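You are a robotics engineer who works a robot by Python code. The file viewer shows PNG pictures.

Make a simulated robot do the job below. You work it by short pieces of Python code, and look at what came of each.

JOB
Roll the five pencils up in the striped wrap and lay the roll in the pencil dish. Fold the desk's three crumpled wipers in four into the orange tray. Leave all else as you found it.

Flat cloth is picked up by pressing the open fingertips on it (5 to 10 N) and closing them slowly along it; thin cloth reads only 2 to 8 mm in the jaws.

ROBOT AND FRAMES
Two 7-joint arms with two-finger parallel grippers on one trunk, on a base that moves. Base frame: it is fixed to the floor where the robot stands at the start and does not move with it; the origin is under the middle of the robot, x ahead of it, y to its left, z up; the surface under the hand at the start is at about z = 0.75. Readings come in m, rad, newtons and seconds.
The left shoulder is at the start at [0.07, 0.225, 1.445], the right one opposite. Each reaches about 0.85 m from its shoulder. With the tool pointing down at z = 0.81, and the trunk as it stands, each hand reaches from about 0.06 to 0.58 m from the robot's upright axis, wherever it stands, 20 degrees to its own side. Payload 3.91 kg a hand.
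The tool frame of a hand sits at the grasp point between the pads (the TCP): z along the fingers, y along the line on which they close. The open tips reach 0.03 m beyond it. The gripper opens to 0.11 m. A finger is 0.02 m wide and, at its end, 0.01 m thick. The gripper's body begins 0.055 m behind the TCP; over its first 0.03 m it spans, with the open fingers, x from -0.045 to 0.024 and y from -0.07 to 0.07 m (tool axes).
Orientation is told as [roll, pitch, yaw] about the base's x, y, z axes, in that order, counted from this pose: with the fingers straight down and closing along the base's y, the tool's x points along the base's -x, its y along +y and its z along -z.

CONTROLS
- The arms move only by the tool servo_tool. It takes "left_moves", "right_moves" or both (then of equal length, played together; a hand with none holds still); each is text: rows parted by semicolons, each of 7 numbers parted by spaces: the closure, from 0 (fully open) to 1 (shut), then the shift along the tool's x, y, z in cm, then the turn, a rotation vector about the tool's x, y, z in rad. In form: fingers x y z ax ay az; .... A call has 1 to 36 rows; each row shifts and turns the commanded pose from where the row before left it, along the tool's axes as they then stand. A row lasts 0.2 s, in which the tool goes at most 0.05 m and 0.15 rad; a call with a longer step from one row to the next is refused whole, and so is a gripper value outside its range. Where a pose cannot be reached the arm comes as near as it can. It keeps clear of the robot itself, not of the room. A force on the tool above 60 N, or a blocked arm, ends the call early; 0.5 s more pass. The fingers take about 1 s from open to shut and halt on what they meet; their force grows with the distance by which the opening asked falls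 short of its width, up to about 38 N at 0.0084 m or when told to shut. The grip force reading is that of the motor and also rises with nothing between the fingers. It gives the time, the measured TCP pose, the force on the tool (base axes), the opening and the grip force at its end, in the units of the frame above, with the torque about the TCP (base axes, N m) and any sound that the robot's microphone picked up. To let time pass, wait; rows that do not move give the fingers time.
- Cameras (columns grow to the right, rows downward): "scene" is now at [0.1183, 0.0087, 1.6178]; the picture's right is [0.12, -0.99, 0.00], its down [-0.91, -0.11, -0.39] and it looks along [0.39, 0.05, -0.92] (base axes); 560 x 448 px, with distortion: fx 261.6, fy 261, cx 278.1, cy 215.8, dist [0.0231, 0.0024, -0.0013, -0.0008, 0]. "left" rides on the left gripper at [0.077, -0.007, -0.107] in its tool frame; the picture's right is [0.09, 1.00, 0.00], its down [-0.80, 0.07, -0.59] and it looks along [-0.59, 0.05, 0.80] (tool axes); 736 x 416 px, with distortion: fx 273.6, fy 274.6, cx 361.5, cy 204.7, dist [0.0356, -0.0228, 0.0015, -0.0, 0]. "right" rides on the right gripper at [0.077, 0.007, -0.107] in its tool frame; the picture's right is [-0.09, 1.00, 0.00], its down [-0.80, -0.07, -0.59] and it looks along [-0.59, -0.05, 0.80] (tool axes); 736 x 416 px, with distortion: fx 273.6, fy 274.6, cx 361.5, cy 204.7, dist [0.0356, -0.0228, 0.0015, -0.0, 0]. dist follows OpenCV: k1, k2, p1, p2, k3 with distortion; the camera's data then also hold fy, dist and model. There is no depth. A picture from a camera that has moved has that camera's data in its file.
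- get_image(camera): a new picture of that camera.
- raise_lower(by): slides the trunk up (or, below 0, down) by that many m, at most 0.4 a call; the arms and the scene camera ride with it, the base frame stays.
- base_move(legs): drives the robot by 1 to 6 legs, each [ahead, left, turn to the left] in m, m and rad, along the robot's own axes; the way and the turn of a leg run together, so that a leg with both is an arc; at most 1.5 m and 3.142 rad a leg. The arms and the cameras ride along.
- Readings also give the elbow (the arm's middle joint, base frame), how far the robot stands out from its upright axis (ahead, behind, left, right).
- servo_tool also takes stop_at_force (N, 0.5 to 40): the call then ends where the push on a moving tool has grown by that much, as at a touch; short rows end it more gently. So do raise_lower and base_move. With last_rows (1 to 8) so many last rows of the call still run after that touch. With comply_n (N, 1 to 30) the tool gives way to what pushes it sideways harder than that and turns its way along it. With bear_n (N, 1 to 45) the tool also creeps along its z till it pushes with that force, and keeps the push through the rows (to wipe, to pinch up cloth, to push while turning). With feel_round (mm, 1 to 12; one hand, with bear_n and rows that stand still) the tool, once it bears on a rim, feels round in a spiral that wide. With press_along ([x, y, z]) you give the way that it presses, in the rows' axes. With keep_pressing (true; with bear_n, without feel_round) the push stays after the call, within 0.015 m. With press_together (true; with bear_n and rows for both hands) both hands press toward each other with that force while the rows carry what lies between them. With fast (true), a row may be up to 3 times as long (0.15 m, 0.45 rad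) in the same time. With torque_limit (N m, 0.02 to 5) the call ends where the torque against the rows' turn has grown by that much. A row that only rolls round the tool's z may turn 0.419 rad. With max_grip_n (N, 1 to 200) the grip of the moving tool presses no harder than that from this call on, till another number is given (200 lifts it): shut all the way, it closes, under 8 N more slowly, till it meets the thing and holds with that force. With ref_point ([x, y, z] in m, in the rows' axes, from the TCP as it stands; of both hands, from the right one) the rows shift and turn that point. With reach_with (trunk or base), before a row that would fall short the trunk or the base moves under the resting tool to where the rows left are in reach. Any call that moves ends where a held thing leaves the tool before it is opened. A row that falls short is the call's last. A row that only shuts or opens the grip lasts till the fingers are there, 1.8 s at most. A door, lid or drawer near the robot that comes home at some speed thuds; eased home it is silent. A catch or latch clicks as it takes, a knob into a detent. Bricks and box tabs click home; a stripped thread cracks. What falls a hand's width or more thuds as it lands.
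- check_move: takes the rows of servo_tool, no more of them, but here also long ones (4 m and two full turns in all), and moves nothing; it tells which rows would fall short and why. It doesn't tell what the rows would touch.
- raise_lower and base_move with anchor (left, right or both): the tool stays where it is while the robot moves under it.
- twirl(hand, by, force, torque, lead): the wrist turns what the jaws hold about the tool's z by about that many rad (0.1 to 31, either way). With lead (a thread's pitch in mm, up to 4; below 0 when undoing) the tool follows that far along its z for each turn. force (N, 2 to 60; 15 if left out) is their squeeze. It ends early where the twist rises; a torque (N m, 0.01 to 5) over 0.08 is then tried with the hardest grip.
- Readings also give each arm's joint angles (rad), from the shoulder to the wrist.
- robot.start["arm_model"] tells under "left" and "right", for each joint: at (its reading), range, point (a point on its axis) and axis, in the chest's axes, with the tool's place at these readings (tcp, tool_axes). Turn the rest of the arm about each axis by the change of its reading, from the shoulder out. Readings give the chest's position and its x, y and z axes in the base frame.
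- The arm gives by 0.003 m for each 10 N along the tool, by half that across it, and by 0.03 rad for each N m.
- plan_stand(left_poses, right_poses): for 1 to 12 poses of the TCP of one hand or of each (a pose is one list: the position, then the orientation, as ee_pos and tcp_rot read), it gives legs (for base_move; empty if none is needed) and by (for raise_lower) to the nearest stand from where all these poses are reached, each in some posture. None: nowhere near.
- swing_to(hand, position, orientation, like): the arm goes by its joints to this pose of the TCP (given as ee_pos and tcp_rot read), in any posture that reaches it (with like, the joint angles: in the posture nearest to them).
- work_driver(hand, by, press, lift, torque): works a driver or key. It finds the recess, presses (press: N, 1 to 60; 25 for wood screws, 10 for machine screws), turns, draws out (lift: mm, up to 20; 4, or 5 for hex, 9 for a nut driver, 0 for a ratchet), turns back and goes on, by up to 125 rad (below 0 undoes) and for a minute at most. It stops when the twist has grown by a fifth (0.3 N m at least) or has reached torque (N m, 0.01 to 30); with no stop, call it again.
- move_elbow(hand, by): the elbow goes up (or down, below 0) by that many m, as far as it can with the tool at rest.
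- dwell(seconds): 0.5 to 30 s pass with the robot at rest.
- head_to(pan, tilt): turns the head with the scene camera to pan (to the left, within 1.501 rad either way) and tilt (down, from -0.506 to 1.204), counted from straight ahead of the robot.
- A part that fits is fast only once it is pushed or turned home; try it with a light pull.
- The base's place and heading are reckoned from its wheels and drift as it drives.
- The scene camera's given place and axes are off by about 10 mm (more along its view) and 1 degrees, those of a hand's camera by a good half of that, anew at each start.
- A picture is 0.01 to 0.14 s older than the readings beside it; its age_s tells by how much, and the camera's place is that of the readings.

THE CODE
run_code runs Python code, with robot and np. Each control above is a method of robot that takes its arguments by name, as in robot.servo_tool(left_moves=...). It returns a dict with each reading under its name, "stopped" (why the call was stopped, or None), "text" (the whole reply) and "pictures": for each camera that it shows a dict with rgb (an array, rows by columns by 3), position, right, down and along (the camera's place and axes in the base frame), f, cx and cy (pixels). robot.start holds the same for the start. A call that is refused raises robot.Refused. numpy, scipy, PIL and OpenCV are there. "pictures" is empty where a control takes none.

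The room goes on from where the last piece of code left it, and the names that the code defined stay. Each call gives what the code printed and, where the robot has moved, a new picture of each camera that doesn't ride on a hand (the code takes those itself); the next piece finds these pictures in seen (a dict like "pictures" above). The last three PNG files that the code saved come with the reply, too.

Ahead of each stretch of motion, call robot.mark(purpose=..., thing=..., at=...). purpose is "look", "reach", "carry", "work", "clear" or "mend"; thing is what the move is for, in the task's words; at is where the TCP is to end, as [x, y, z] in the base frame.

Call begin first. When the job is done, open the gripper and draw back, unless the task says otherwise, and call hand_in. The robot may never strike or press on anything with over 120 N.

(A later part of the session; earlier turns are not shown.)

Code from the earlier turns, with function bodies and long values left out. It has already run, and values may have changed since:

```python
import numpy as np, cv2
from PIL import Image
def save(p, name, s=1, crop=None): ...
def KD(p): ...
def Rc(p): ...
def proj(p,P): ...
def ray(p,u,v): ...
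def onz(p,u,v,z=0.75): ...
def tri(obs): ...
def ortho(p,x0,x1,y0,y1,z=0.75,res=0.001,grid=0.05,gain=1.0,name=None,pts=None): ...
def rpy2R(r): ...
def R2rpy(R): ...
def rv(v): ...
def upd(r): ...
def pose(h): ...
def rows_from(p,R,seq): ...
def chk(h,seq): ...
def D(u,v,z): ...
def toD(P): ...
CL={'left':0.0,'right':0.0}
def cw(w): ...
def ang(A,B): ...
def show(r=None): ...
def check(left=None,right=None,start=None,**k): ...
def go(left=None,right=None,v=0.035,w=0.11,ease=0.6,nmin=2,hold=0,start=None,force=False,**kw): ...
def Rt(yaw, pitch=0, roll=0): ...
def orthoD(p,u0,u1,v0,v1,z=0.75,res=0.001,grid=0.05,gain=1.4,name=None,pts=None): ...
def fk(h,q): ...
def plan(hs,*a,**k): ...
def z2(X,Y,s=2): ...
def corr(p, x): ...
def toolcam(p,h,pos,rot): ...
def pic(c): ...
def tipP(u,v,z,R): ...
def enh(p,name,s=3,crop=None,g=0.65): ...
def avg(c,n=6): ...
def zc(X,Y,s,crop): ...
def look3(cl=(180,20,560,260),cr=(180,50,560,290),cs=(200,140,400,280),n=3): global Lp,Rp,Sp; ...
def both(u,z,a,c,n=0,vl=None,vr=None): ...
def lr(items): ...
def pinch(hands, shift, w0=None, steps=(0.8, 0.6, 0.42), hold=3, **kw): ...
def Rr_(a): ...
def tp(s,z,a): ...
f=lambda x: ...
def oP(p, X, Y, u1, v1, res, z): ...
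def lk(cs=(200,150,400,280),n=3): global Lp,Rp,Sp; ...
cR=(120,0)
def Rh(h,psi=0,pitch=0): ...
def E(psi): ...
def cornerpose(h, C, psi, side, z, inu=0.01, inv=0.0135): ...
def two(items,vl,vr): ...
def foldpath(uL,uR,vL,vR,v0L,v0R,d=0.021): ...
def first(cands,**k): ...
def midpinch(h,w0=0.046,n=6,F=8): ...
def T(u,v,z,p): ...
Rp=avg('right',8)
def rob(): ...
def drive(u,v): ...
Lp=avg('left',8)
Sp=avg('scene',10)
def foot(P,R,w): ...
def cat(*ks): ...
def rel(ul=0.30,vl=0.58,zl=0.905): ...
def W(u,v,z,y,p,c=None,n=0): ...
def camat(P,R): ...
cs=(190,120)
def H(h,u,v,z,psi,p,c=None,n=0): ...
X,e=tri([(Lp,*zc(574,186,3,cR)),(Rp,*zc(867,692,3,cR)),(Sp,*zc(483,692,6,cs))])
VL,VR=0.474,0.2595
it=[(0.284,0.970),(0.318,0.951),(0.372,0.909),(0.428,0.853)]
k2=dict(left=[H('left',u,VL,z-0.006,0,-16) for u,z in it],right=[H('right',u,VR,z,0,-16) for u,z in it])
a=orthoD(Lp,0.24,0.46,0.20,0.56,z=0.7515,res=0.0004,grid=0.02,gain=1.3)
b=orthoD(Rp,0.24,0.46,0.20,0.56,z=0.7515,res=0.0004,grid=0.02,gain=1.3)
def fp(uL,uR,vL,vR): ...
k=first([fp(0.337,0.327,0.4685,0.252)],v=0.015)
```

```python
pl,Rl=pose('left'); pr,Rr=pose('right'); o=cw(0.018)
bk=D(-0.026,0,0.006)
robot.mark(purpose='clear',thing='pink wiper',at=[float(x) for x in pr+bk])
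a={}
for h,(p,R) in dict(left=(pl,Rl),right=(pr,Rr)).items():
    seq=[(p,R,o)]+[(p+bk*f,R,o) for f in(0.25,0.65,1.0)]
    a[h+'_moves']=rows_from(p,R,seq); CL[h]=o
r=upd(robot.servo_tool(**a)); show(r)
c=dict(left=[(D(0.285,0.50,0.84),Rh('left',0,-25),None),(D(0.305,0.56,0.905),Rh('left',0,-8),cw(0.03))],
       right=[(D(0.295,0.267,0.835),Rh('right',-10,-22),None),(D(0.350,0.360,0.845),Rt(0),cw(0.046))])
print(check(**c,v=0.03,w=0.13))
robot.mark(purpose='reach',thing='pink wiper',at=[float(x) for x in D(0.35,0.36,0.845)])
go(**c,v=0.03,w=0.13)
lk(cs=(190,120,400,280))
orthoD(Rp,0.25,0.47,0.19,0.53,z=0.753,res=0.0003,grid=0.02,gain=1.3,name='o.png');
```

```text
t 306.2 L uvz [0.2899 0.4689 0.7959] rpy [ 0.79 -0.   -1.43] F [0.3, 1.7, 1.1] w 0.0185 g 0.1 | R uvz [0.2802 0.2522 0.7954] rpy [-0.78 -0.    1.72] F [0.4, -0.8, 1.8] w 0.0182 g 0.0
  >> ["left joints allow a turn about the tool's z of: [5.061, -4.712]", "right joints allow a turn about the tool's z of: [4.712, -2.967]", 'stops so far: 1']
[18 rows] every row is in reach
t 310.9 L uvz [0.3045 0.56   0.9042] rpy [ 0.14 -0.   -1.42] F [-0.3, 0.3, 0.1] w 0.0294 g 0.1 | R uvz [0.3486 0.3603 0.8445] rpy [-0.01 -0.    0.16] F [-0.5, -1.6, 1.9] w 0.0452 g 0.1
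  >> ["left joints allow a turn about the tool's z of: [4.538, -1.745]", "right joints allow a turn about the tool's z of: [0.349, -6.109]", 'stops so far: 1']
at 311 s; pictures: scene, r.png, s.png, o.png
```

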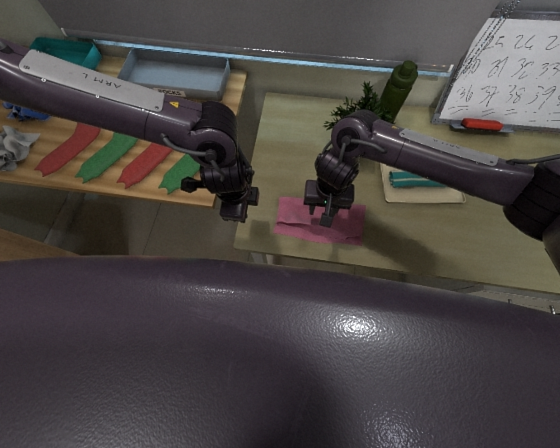

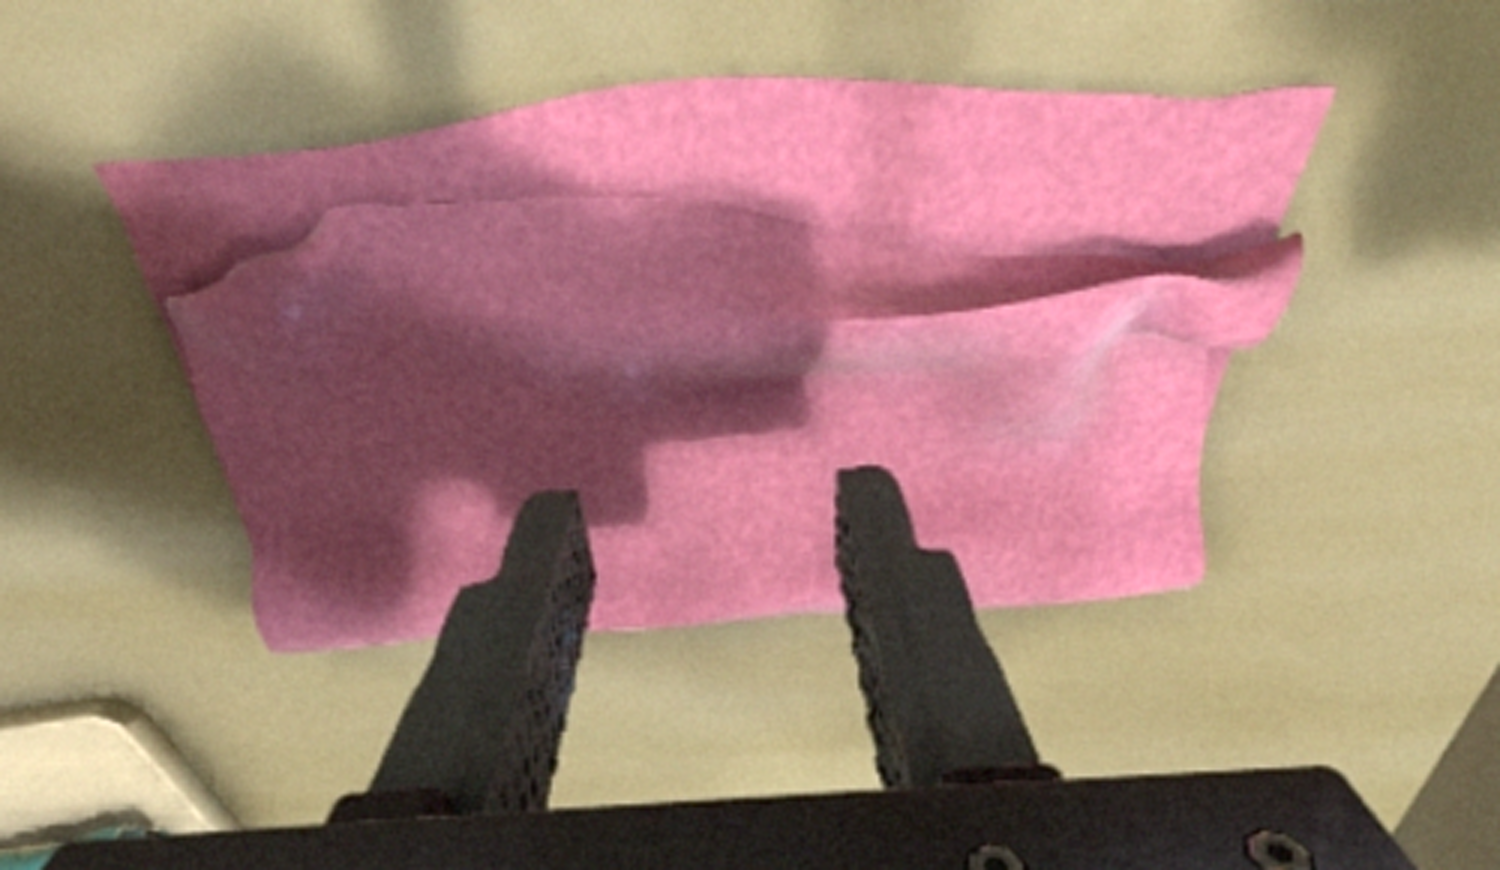

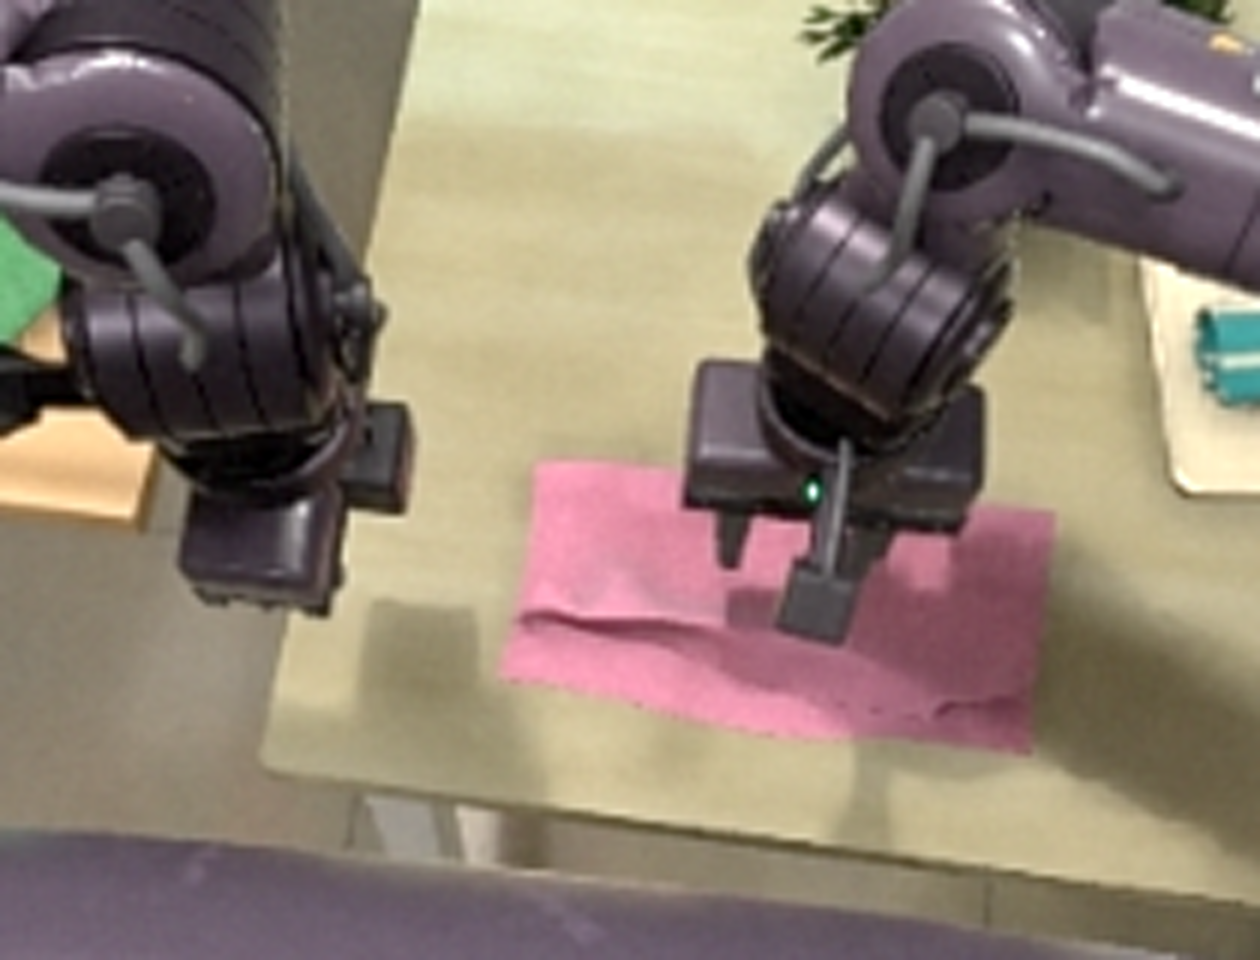

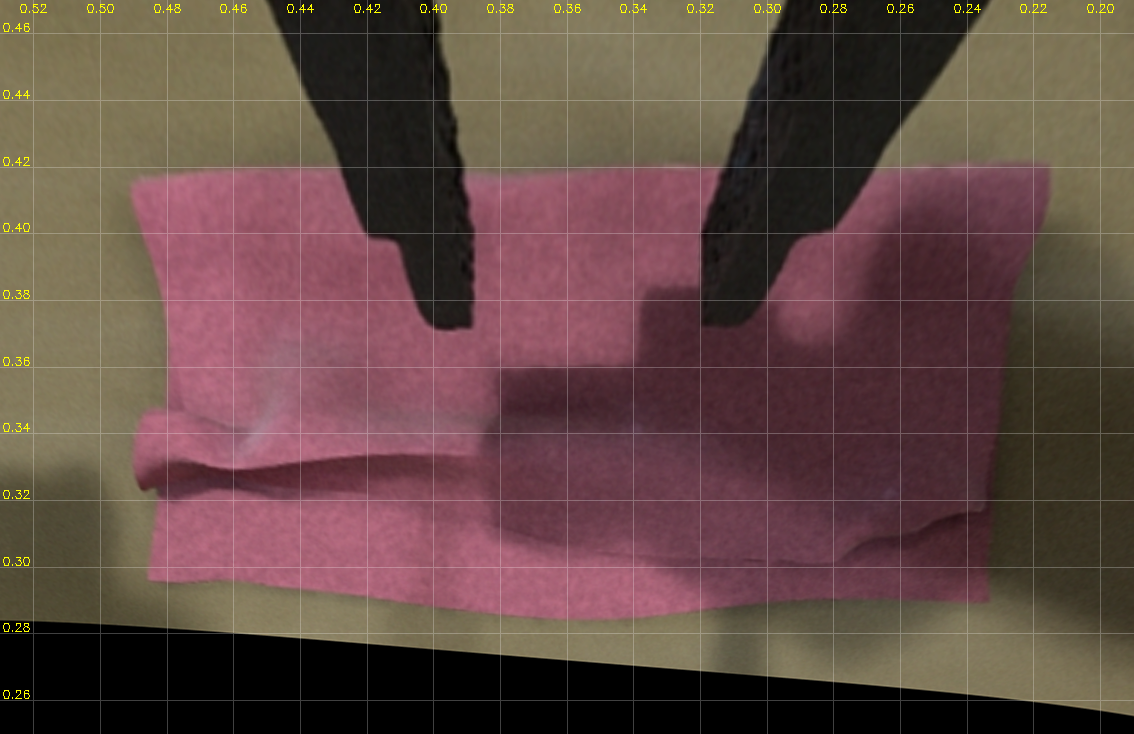

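```python
Pm=D(0.352,0.357,0.7805)
robot.mark(purpose='reach',thing='pink wiper',at=[float(x) for x in Pm])
go(right=[(Pm,Rt(0),None)],v=0.012,ease=0.9,hold=1)
Rp0=avg('right',3); enh(Rp0,'r0.png',3,(120,0,620,290),g=0.85)
robot.mark(purpose='work',thing='pink wiper',at=[float(x) for x in Pm])
midpinch('right',n=5)
lk(cs=(190,120,400,280))
enh(Rp0,'r0.png',3,(120,0,620,290),g=0.85)
```

```text
t 312.5 L uvz [0.3041 0.5601 0.9044] rpy [ 0.14 -0.   -1.42] F [-0.5, 0.4, 0.1] w 0.0294 g 0.1 | R uvz [0.3524 0.3572 0.7815] rpy [0.   0.   0.15] F [-1.1, -2.3, 4.7] w 0.0452 g 0.2
  >> ["right joints allow a turn about the tool's z of: [3.316, -5.934]", 'stops so far: 1']
t 315.6 L uvz [0.3041 0.5601 0.9043] rpy [ 0.14 -0.   -1.42] F [-0.4, 0.3, 0.2] w 0.0294 g 0.1 | R uvz [0.3532 0.3572 0.7832] rpy [ 0.01 -0.    0.14] F [0.3, -1.0, 10.2] w 0.0046 g 38.2
  >> ["right joints allow a turn about the tool's z of: [3.316, -5.934]", 'stops so far: 1']
at 316 s; pictures: scene, r.png, s.png, r0.png
```

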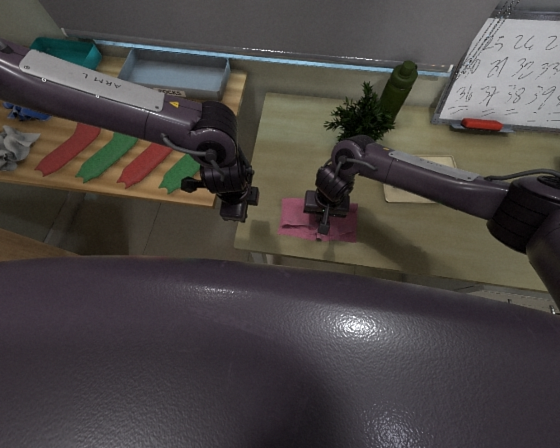

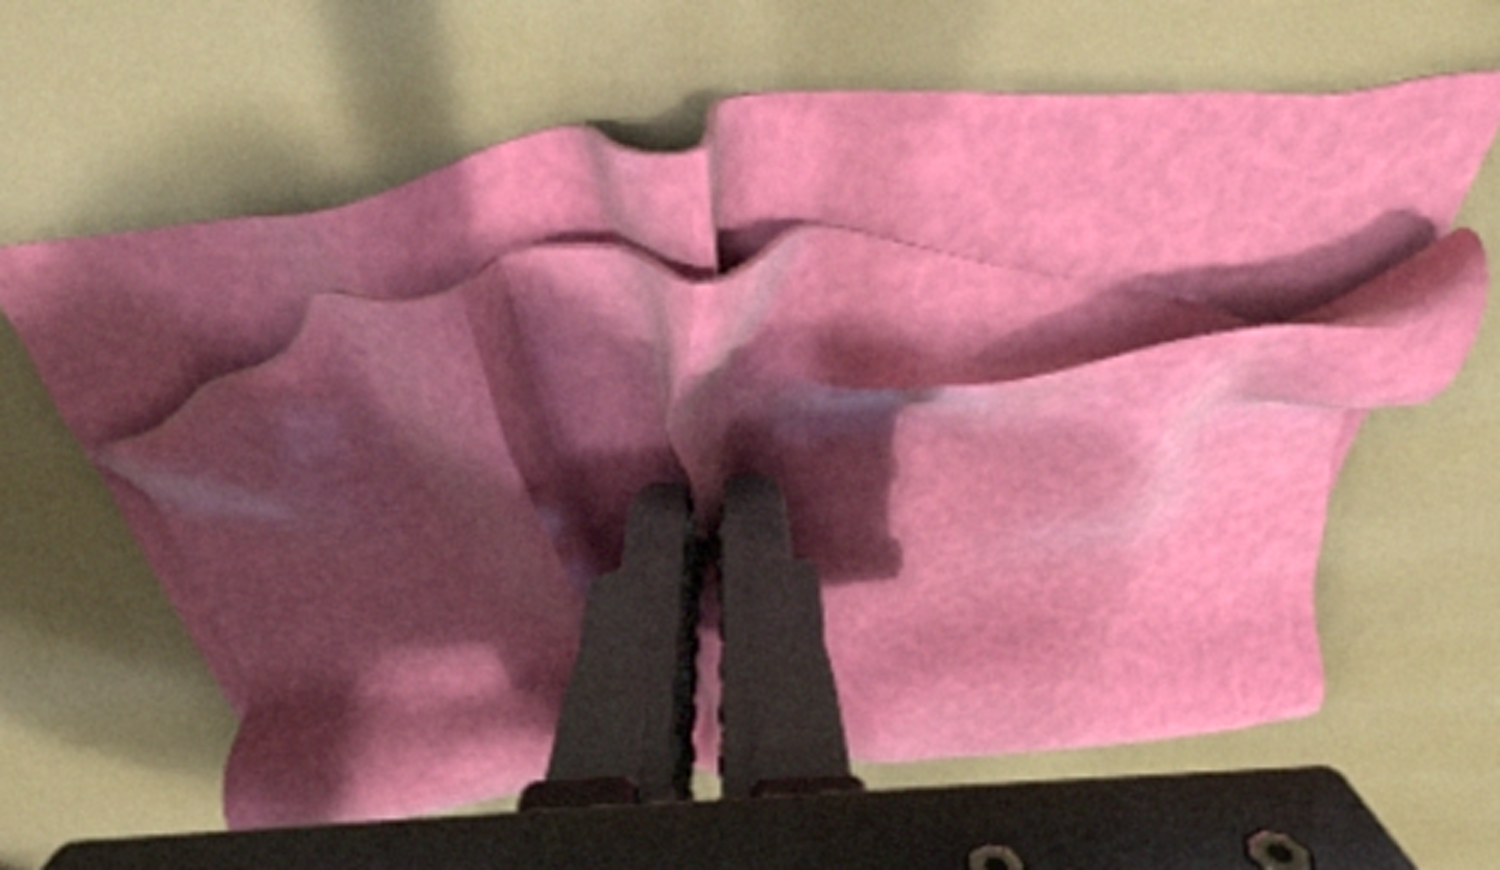

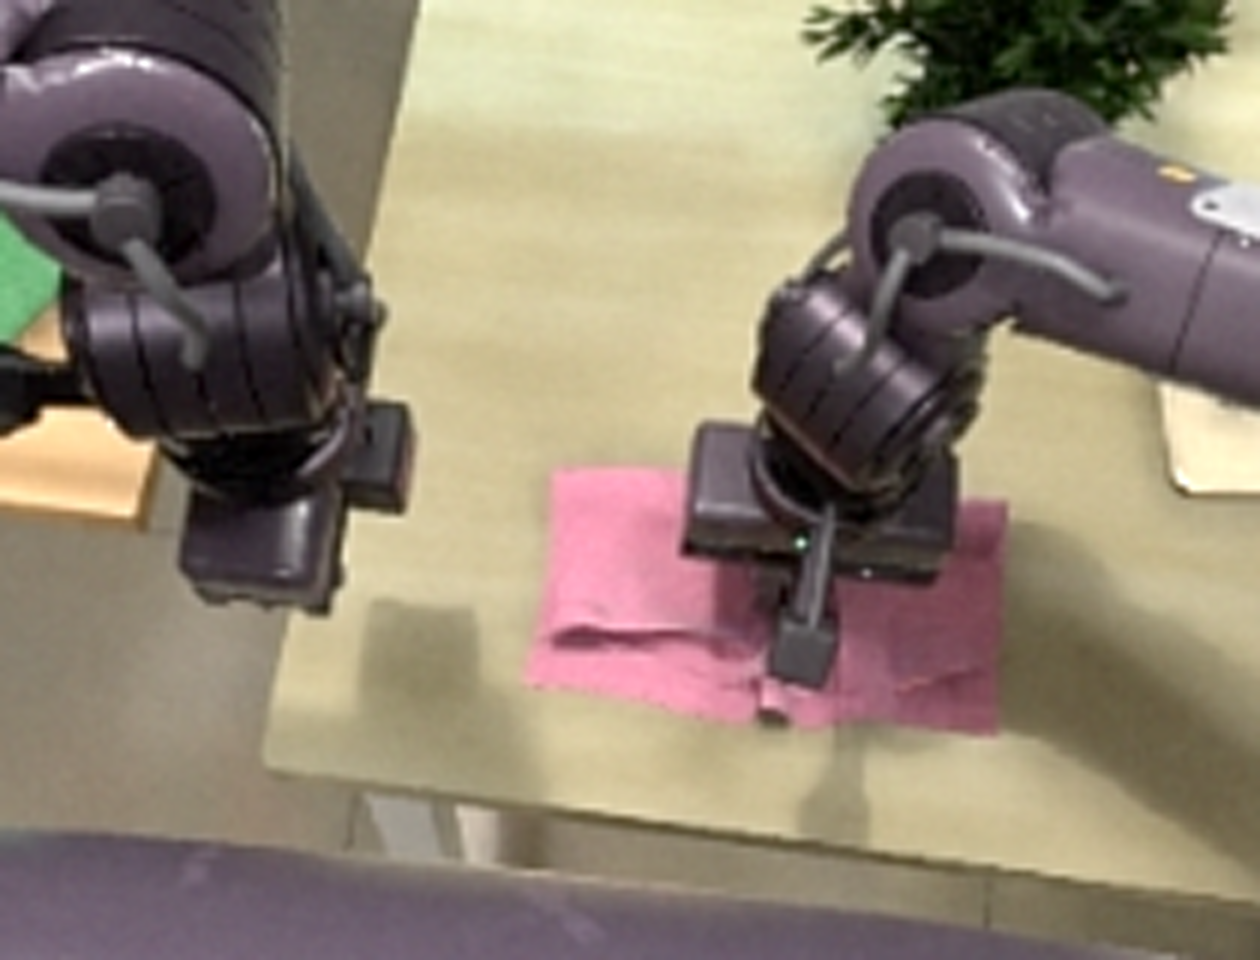

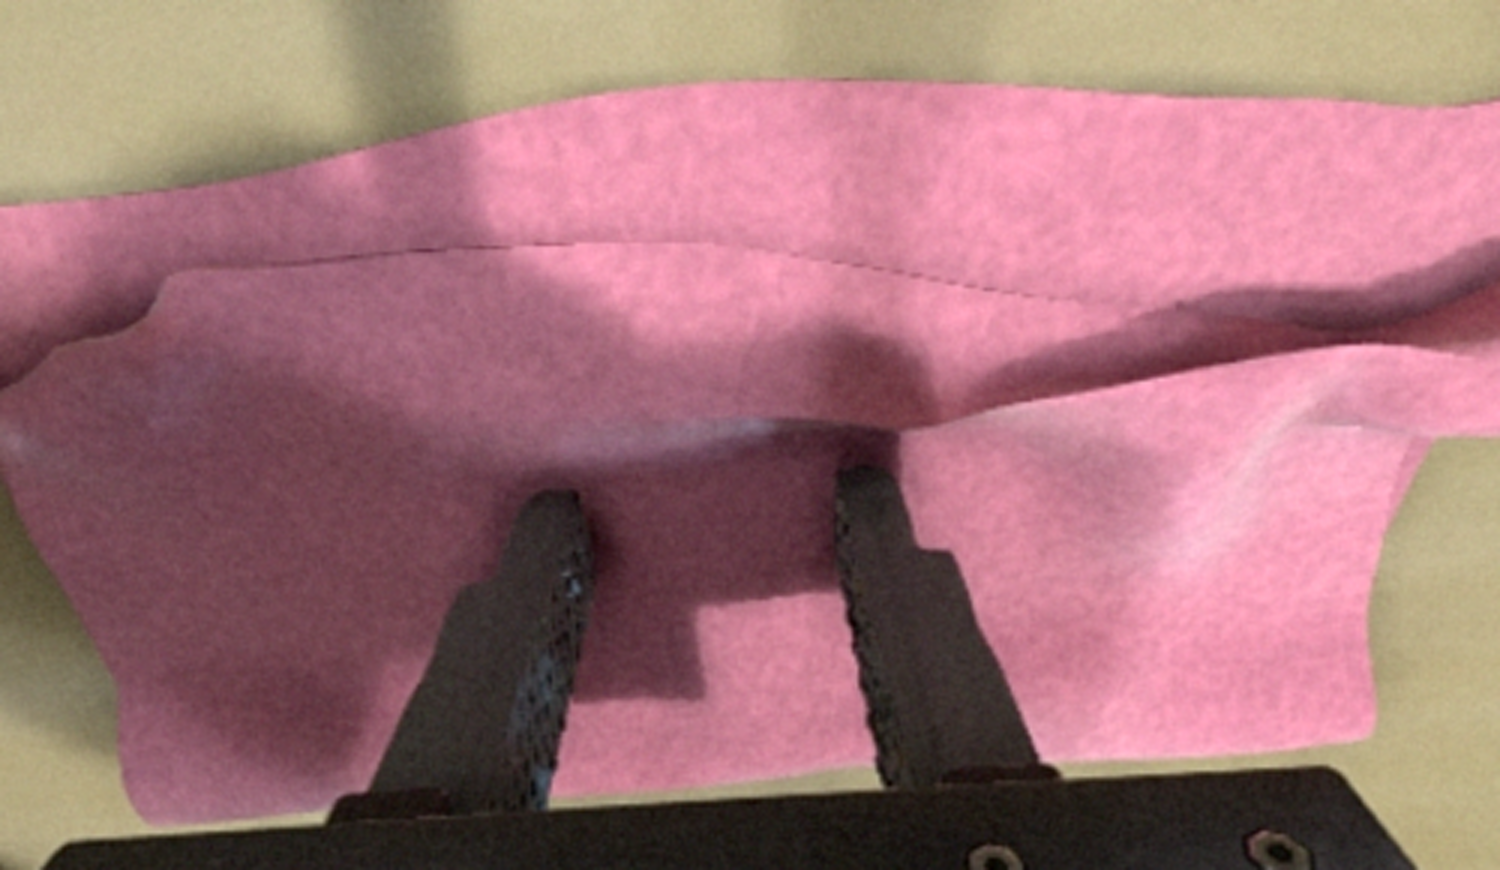

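```python
bv=rob()[0][1]
cands=[dict(right=[W(0.353,0.357,0.787,0,0,1.0,4),W(0.362+du,0.353,0.845,3,-12),W(0.402+du,vm,0.895,25,-20),W(0.427+du,bv-0.16,0.93,90,-15)]) for du in(0,0.012) for vm in(0.335,0.32,0.30)]
c=first(cands,v=0.022)
robot.mark(purpose='work',thing='pink wiper',at=[float(x) for x in c['right'][-1][0]])
go(**c,v=0.022)
lk(cs=(190,120,400,280))
enh(Sp,'s.png',12,(310,140,410,220),g=0.7)
```

```text
candidate 0 [21 rows] every row is in reach
t 320.8 L uvz [0.3048 0.559  0.9047] rpy [ 0.14  0.   -1.42] F [-1.3, 0.6, 0.1] w 0.0294 g 0.0 | R uvz [0.4185 0.2696 0.9562] rpy [-0.26  0.    1.72] F [-1.1, -1.5, 1.2] w 0.0033 g 38.1
  >> ["right joints allow a turn about the tool's z of: [2.094, -4.363]", 'stops so far: 1']
at 321 s; pictures: scene, l.png, r.png, s.png
```

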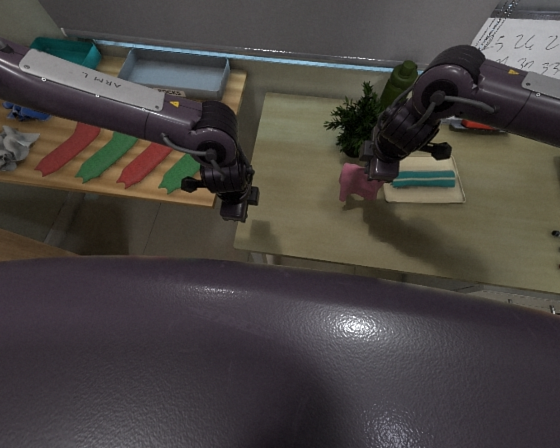

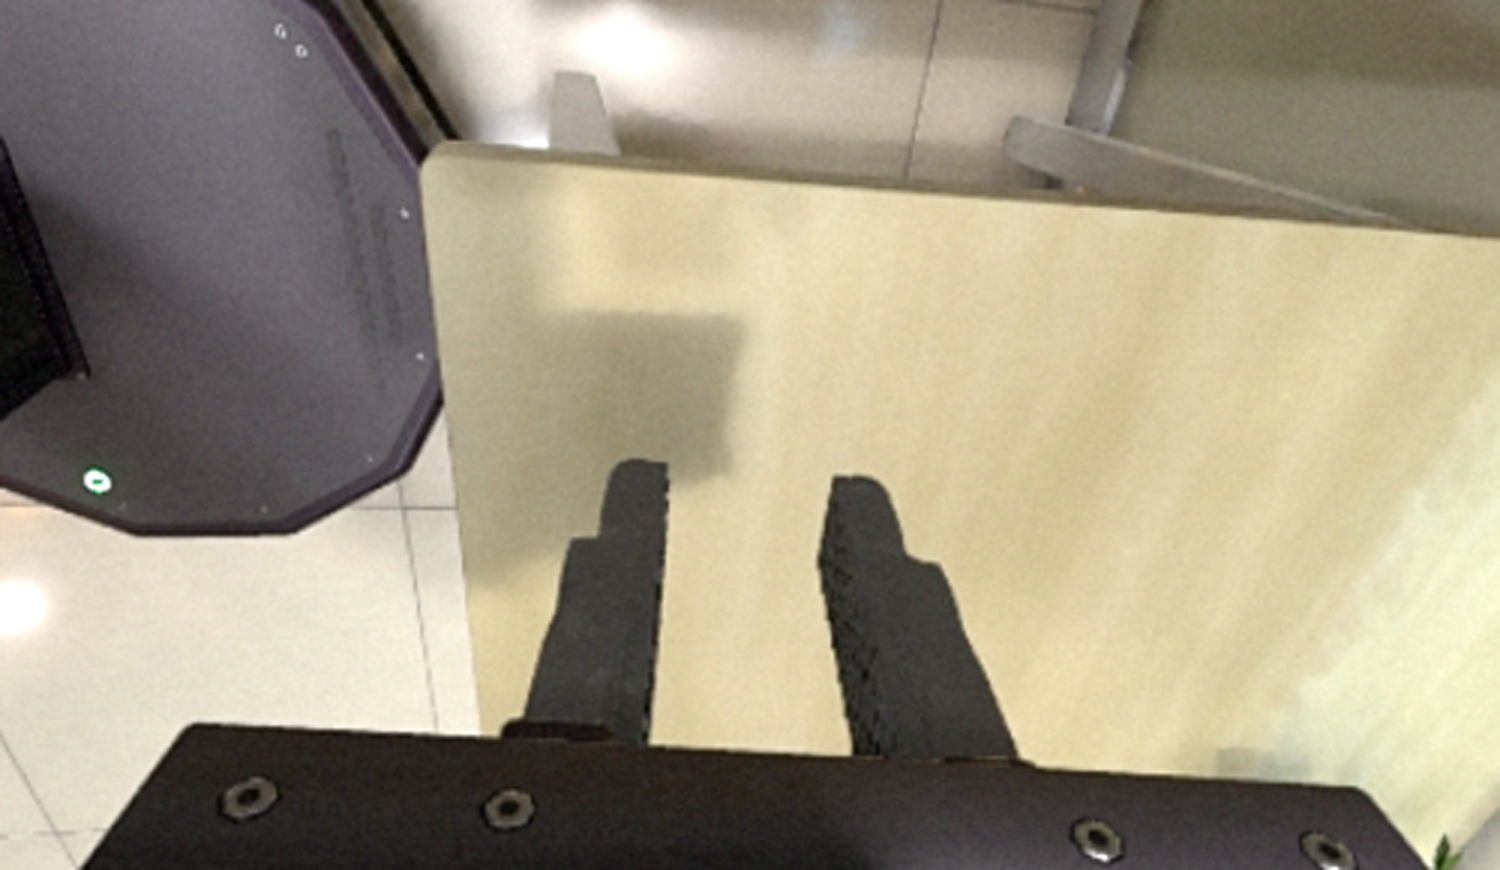

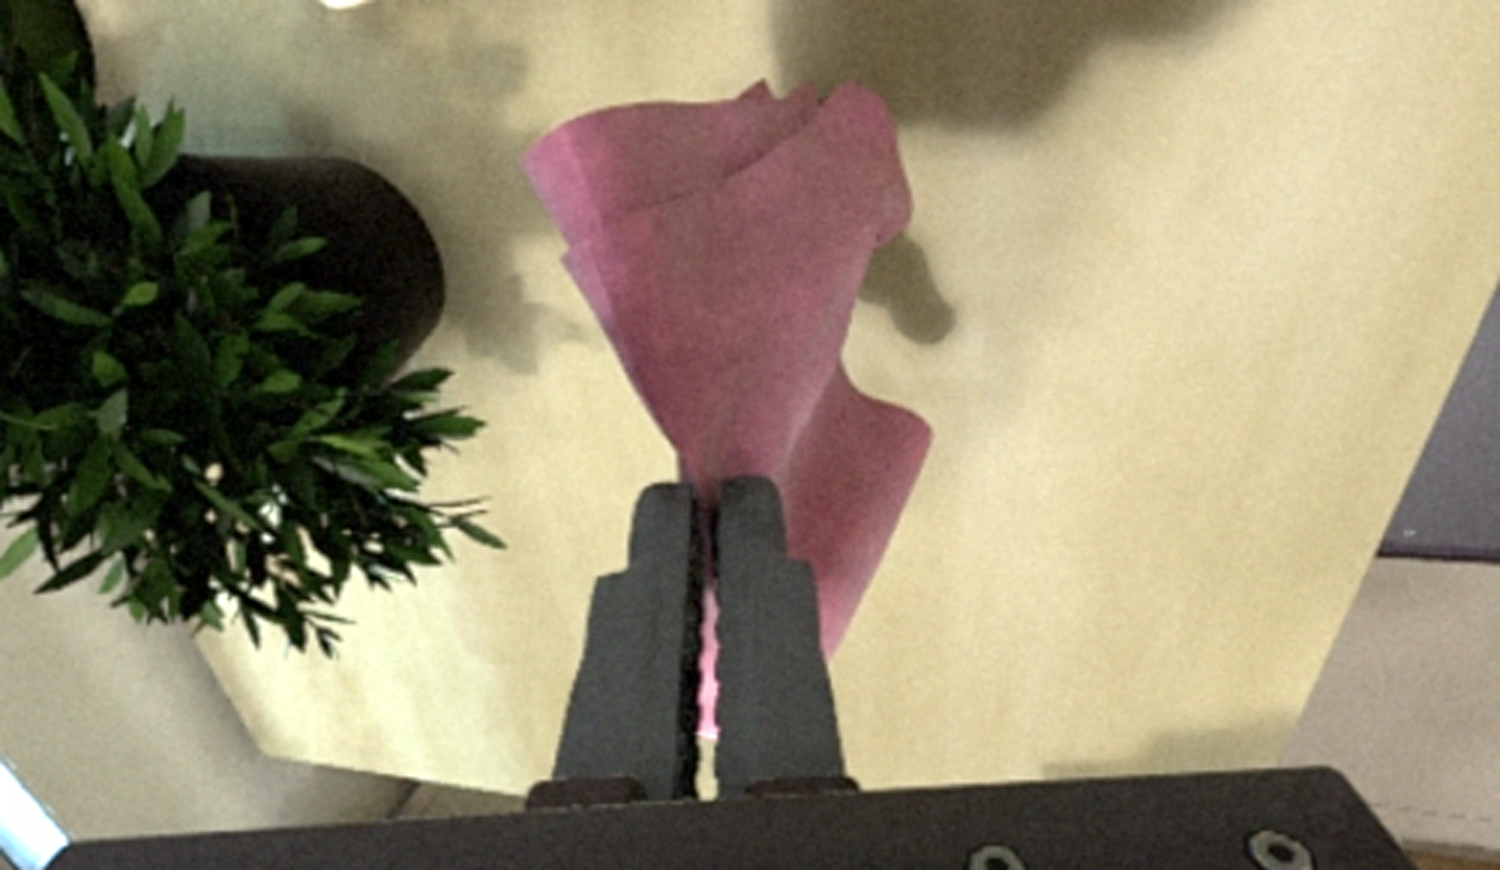

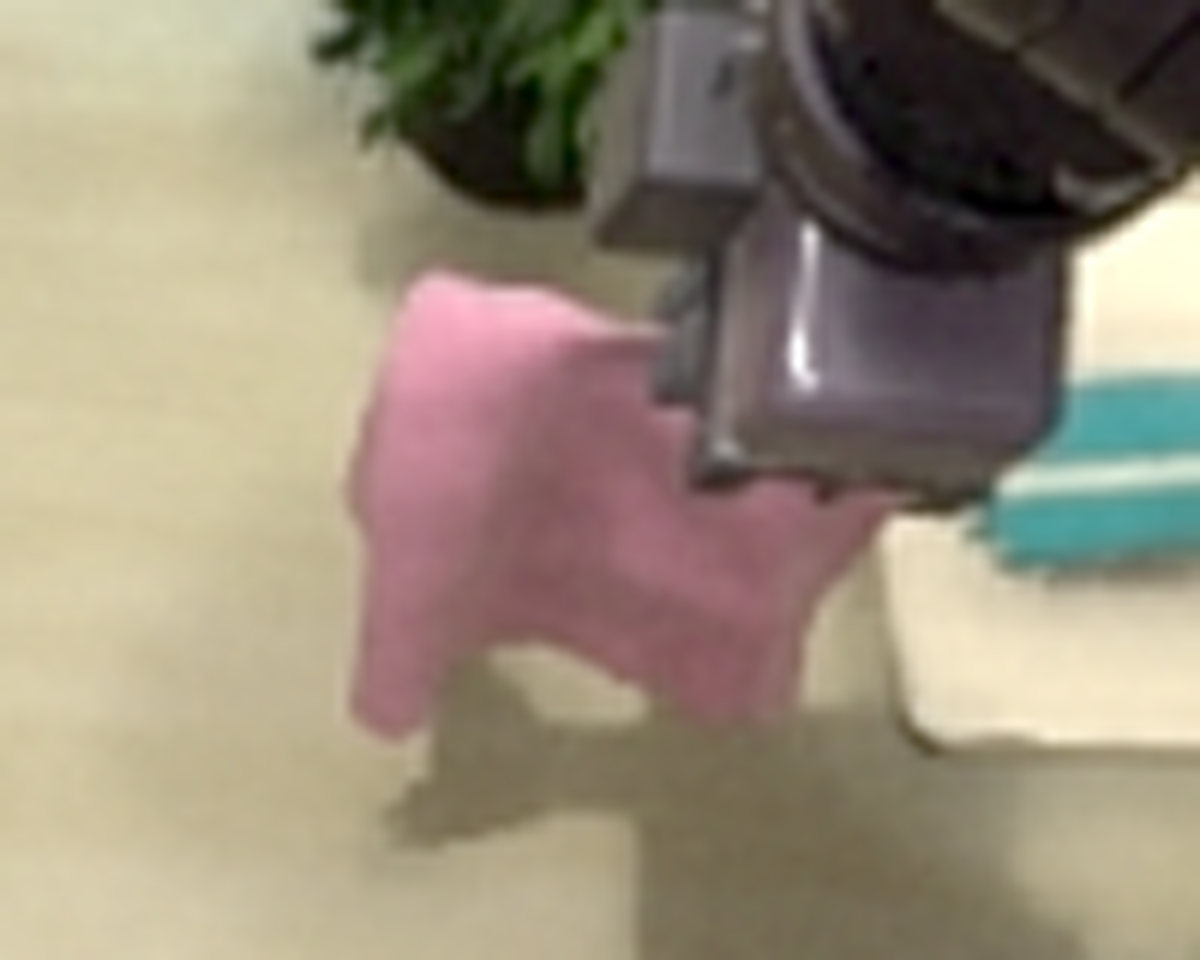

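```python
Rp=avg('right',8)
im=Rp['rgb'][10:170,280:450].astype(float)
g=im.mean(2); lo,hi=np.percentile(g[im[...,0]>im[...,1]*1.3],[1,99])
o=np.clip((g-lo)/(hi-lo),0,1)*255
Image.fromarray(o.astype(np.uint8)).resize((170*7,160*7),Image.BICUBIC).save('r2.png')
```

```text
at 321 s; pictures: r2.png
```

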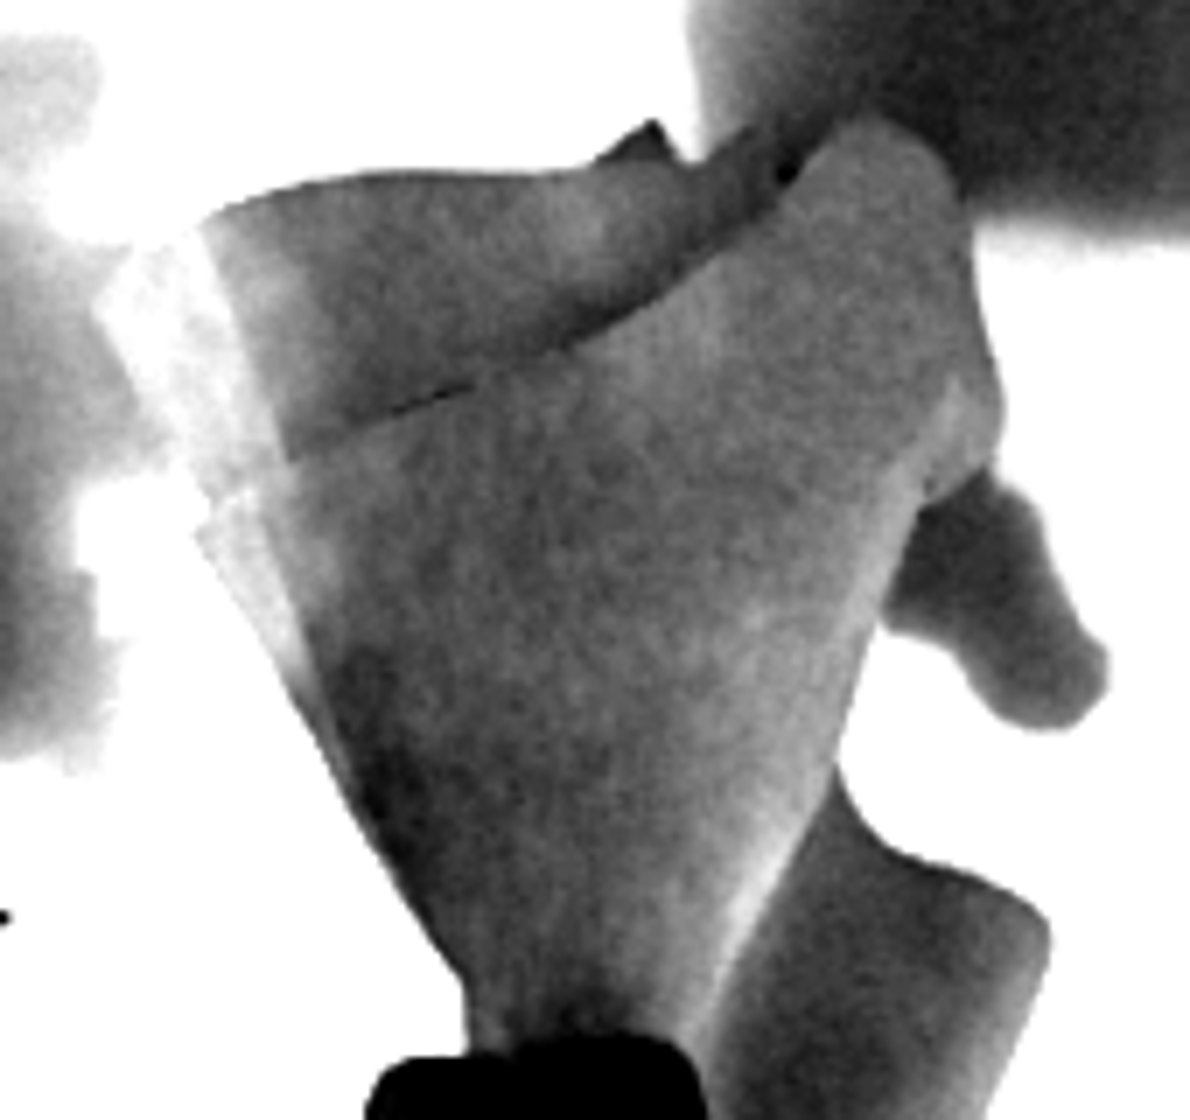

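```python
robot.mark(purpose='carry',thing='pink wiper',at=[float(x) for x in D(0.485,-0.25,0.956)])
drive(-0.008,-0.086)
lk(cs=(300,100,500,240))
orthoD(Sp,0.40,0.76,-0.62,-0.26,z=0.796,res=0.0004,grid=0.02,gain=1.5,name='o.png');
S_tray=Sp
```

```text
t 324.7 L uvz [0.3632 0.0339 0.9046] rpy [ 0.14 -0.   -1.44] F [0.6, -0.9, 0.1] w 0.0294 g 0.1 | R uvz [ 0.4728 -0.2567  0.9567] rpy [-0.26  0.    1.7 ] F [1.2, -2.0, 2.1] w 0.0033 g 37.8
  >> ['stops so far: 1']
(array([-0.0123, -0.0923]), 0.146)
at 325 s; pictures: scene, r.png, s.png, o.png
```

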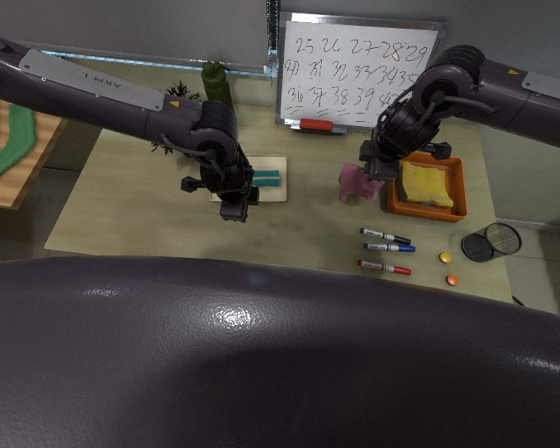

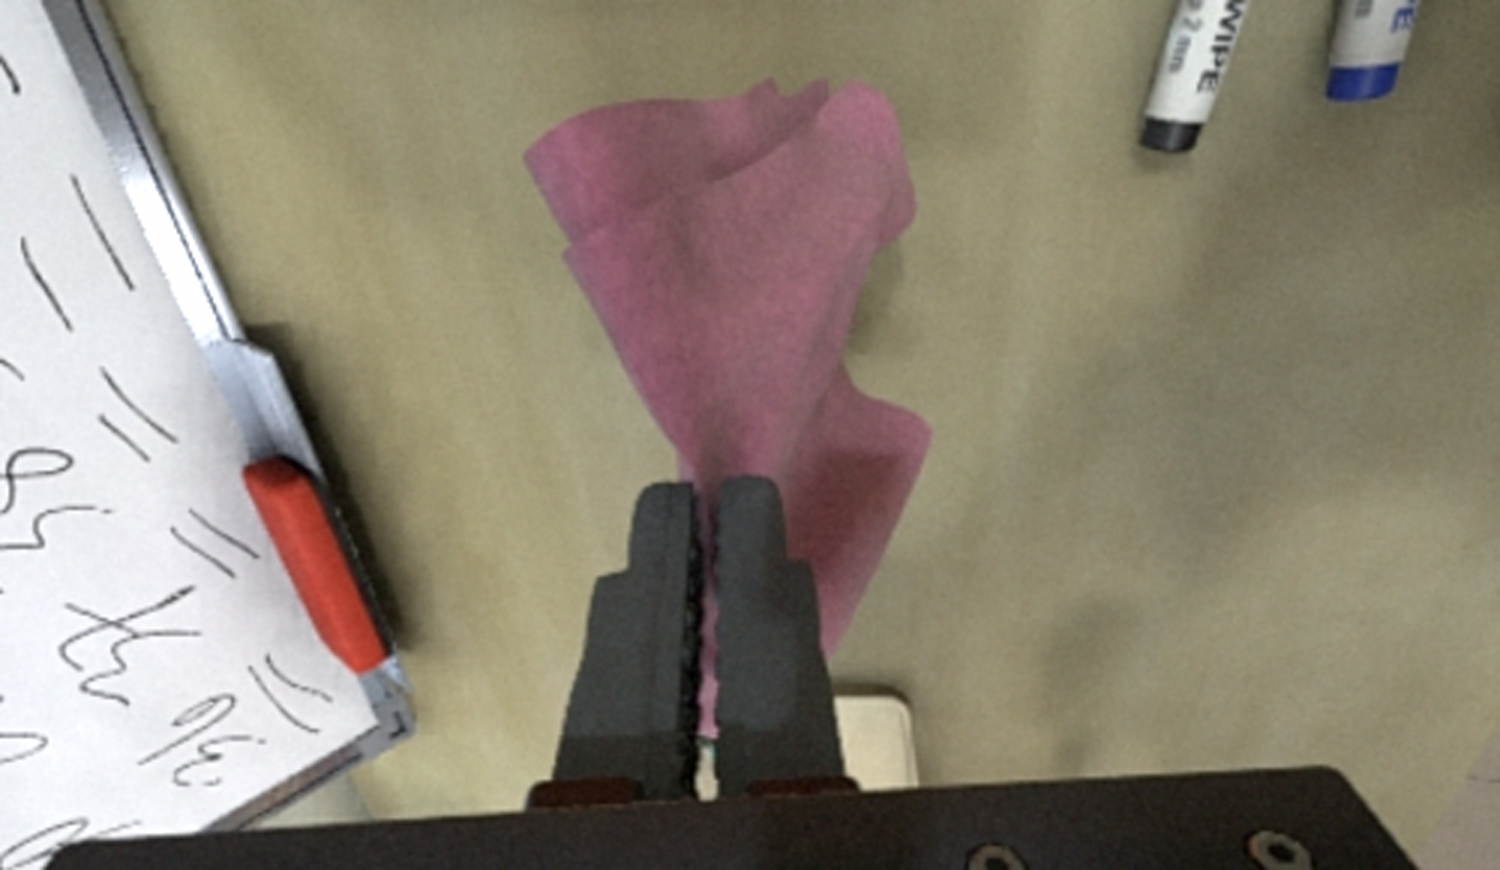

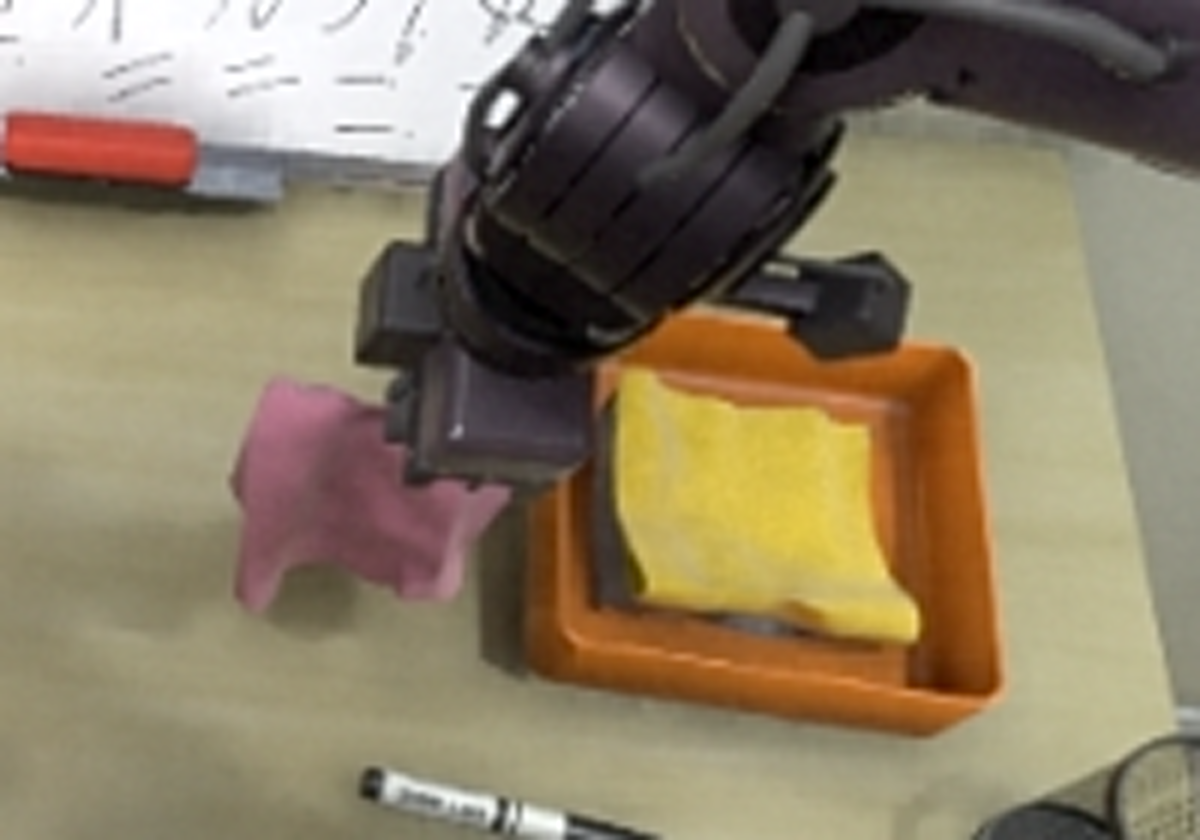

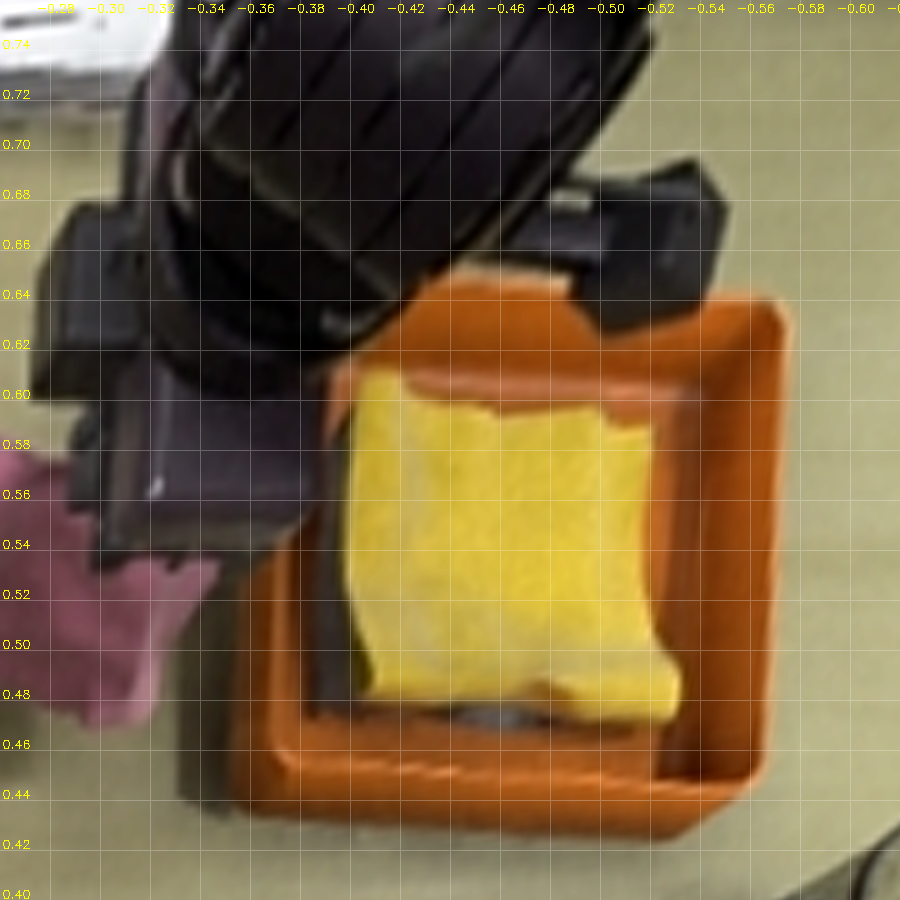

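```python
VT=-0.474; DU=-0.012
c=first([dict(right=[T(0.61+DU,-0.387,0.95,-20),T(0.705+DU,VT+0.005,0.938,-25),T(0.712+DU,VT,0.88,-25)])],v=0.03)
robot.mark(purpose='carry',thing='pink wiper',at=[float(x) for x in T(0.50,VT,0.795,-20)[0]])
go(**c,v=0.03)
lk(cs=(340,100,500,240))
enh(Rp,'r2.png',2,(0,0,736,416),g=0.85)
```

```text
candidate 0 [12 rows] every row is in reach
t 329.0 L uvz [0.3636 0.0313 0.9047] rpy [ 0.14  0.   -1.44] F [0.0, -0.3, 0.0] w 0.0294 g 0.1 | R uvz [ 0.688  -0.4755  0.9065] rpy [-0.44 -0.01  1.72] F [1.3, -1.9, 0.9] w 0.0033 g 38.2
  >> ["right joints allow a turn about the tool's z of: [6.283, -3.665]", 'stops so far: 1']
at 329 s; pictures: scene, r.png, s.png, r2.png
```

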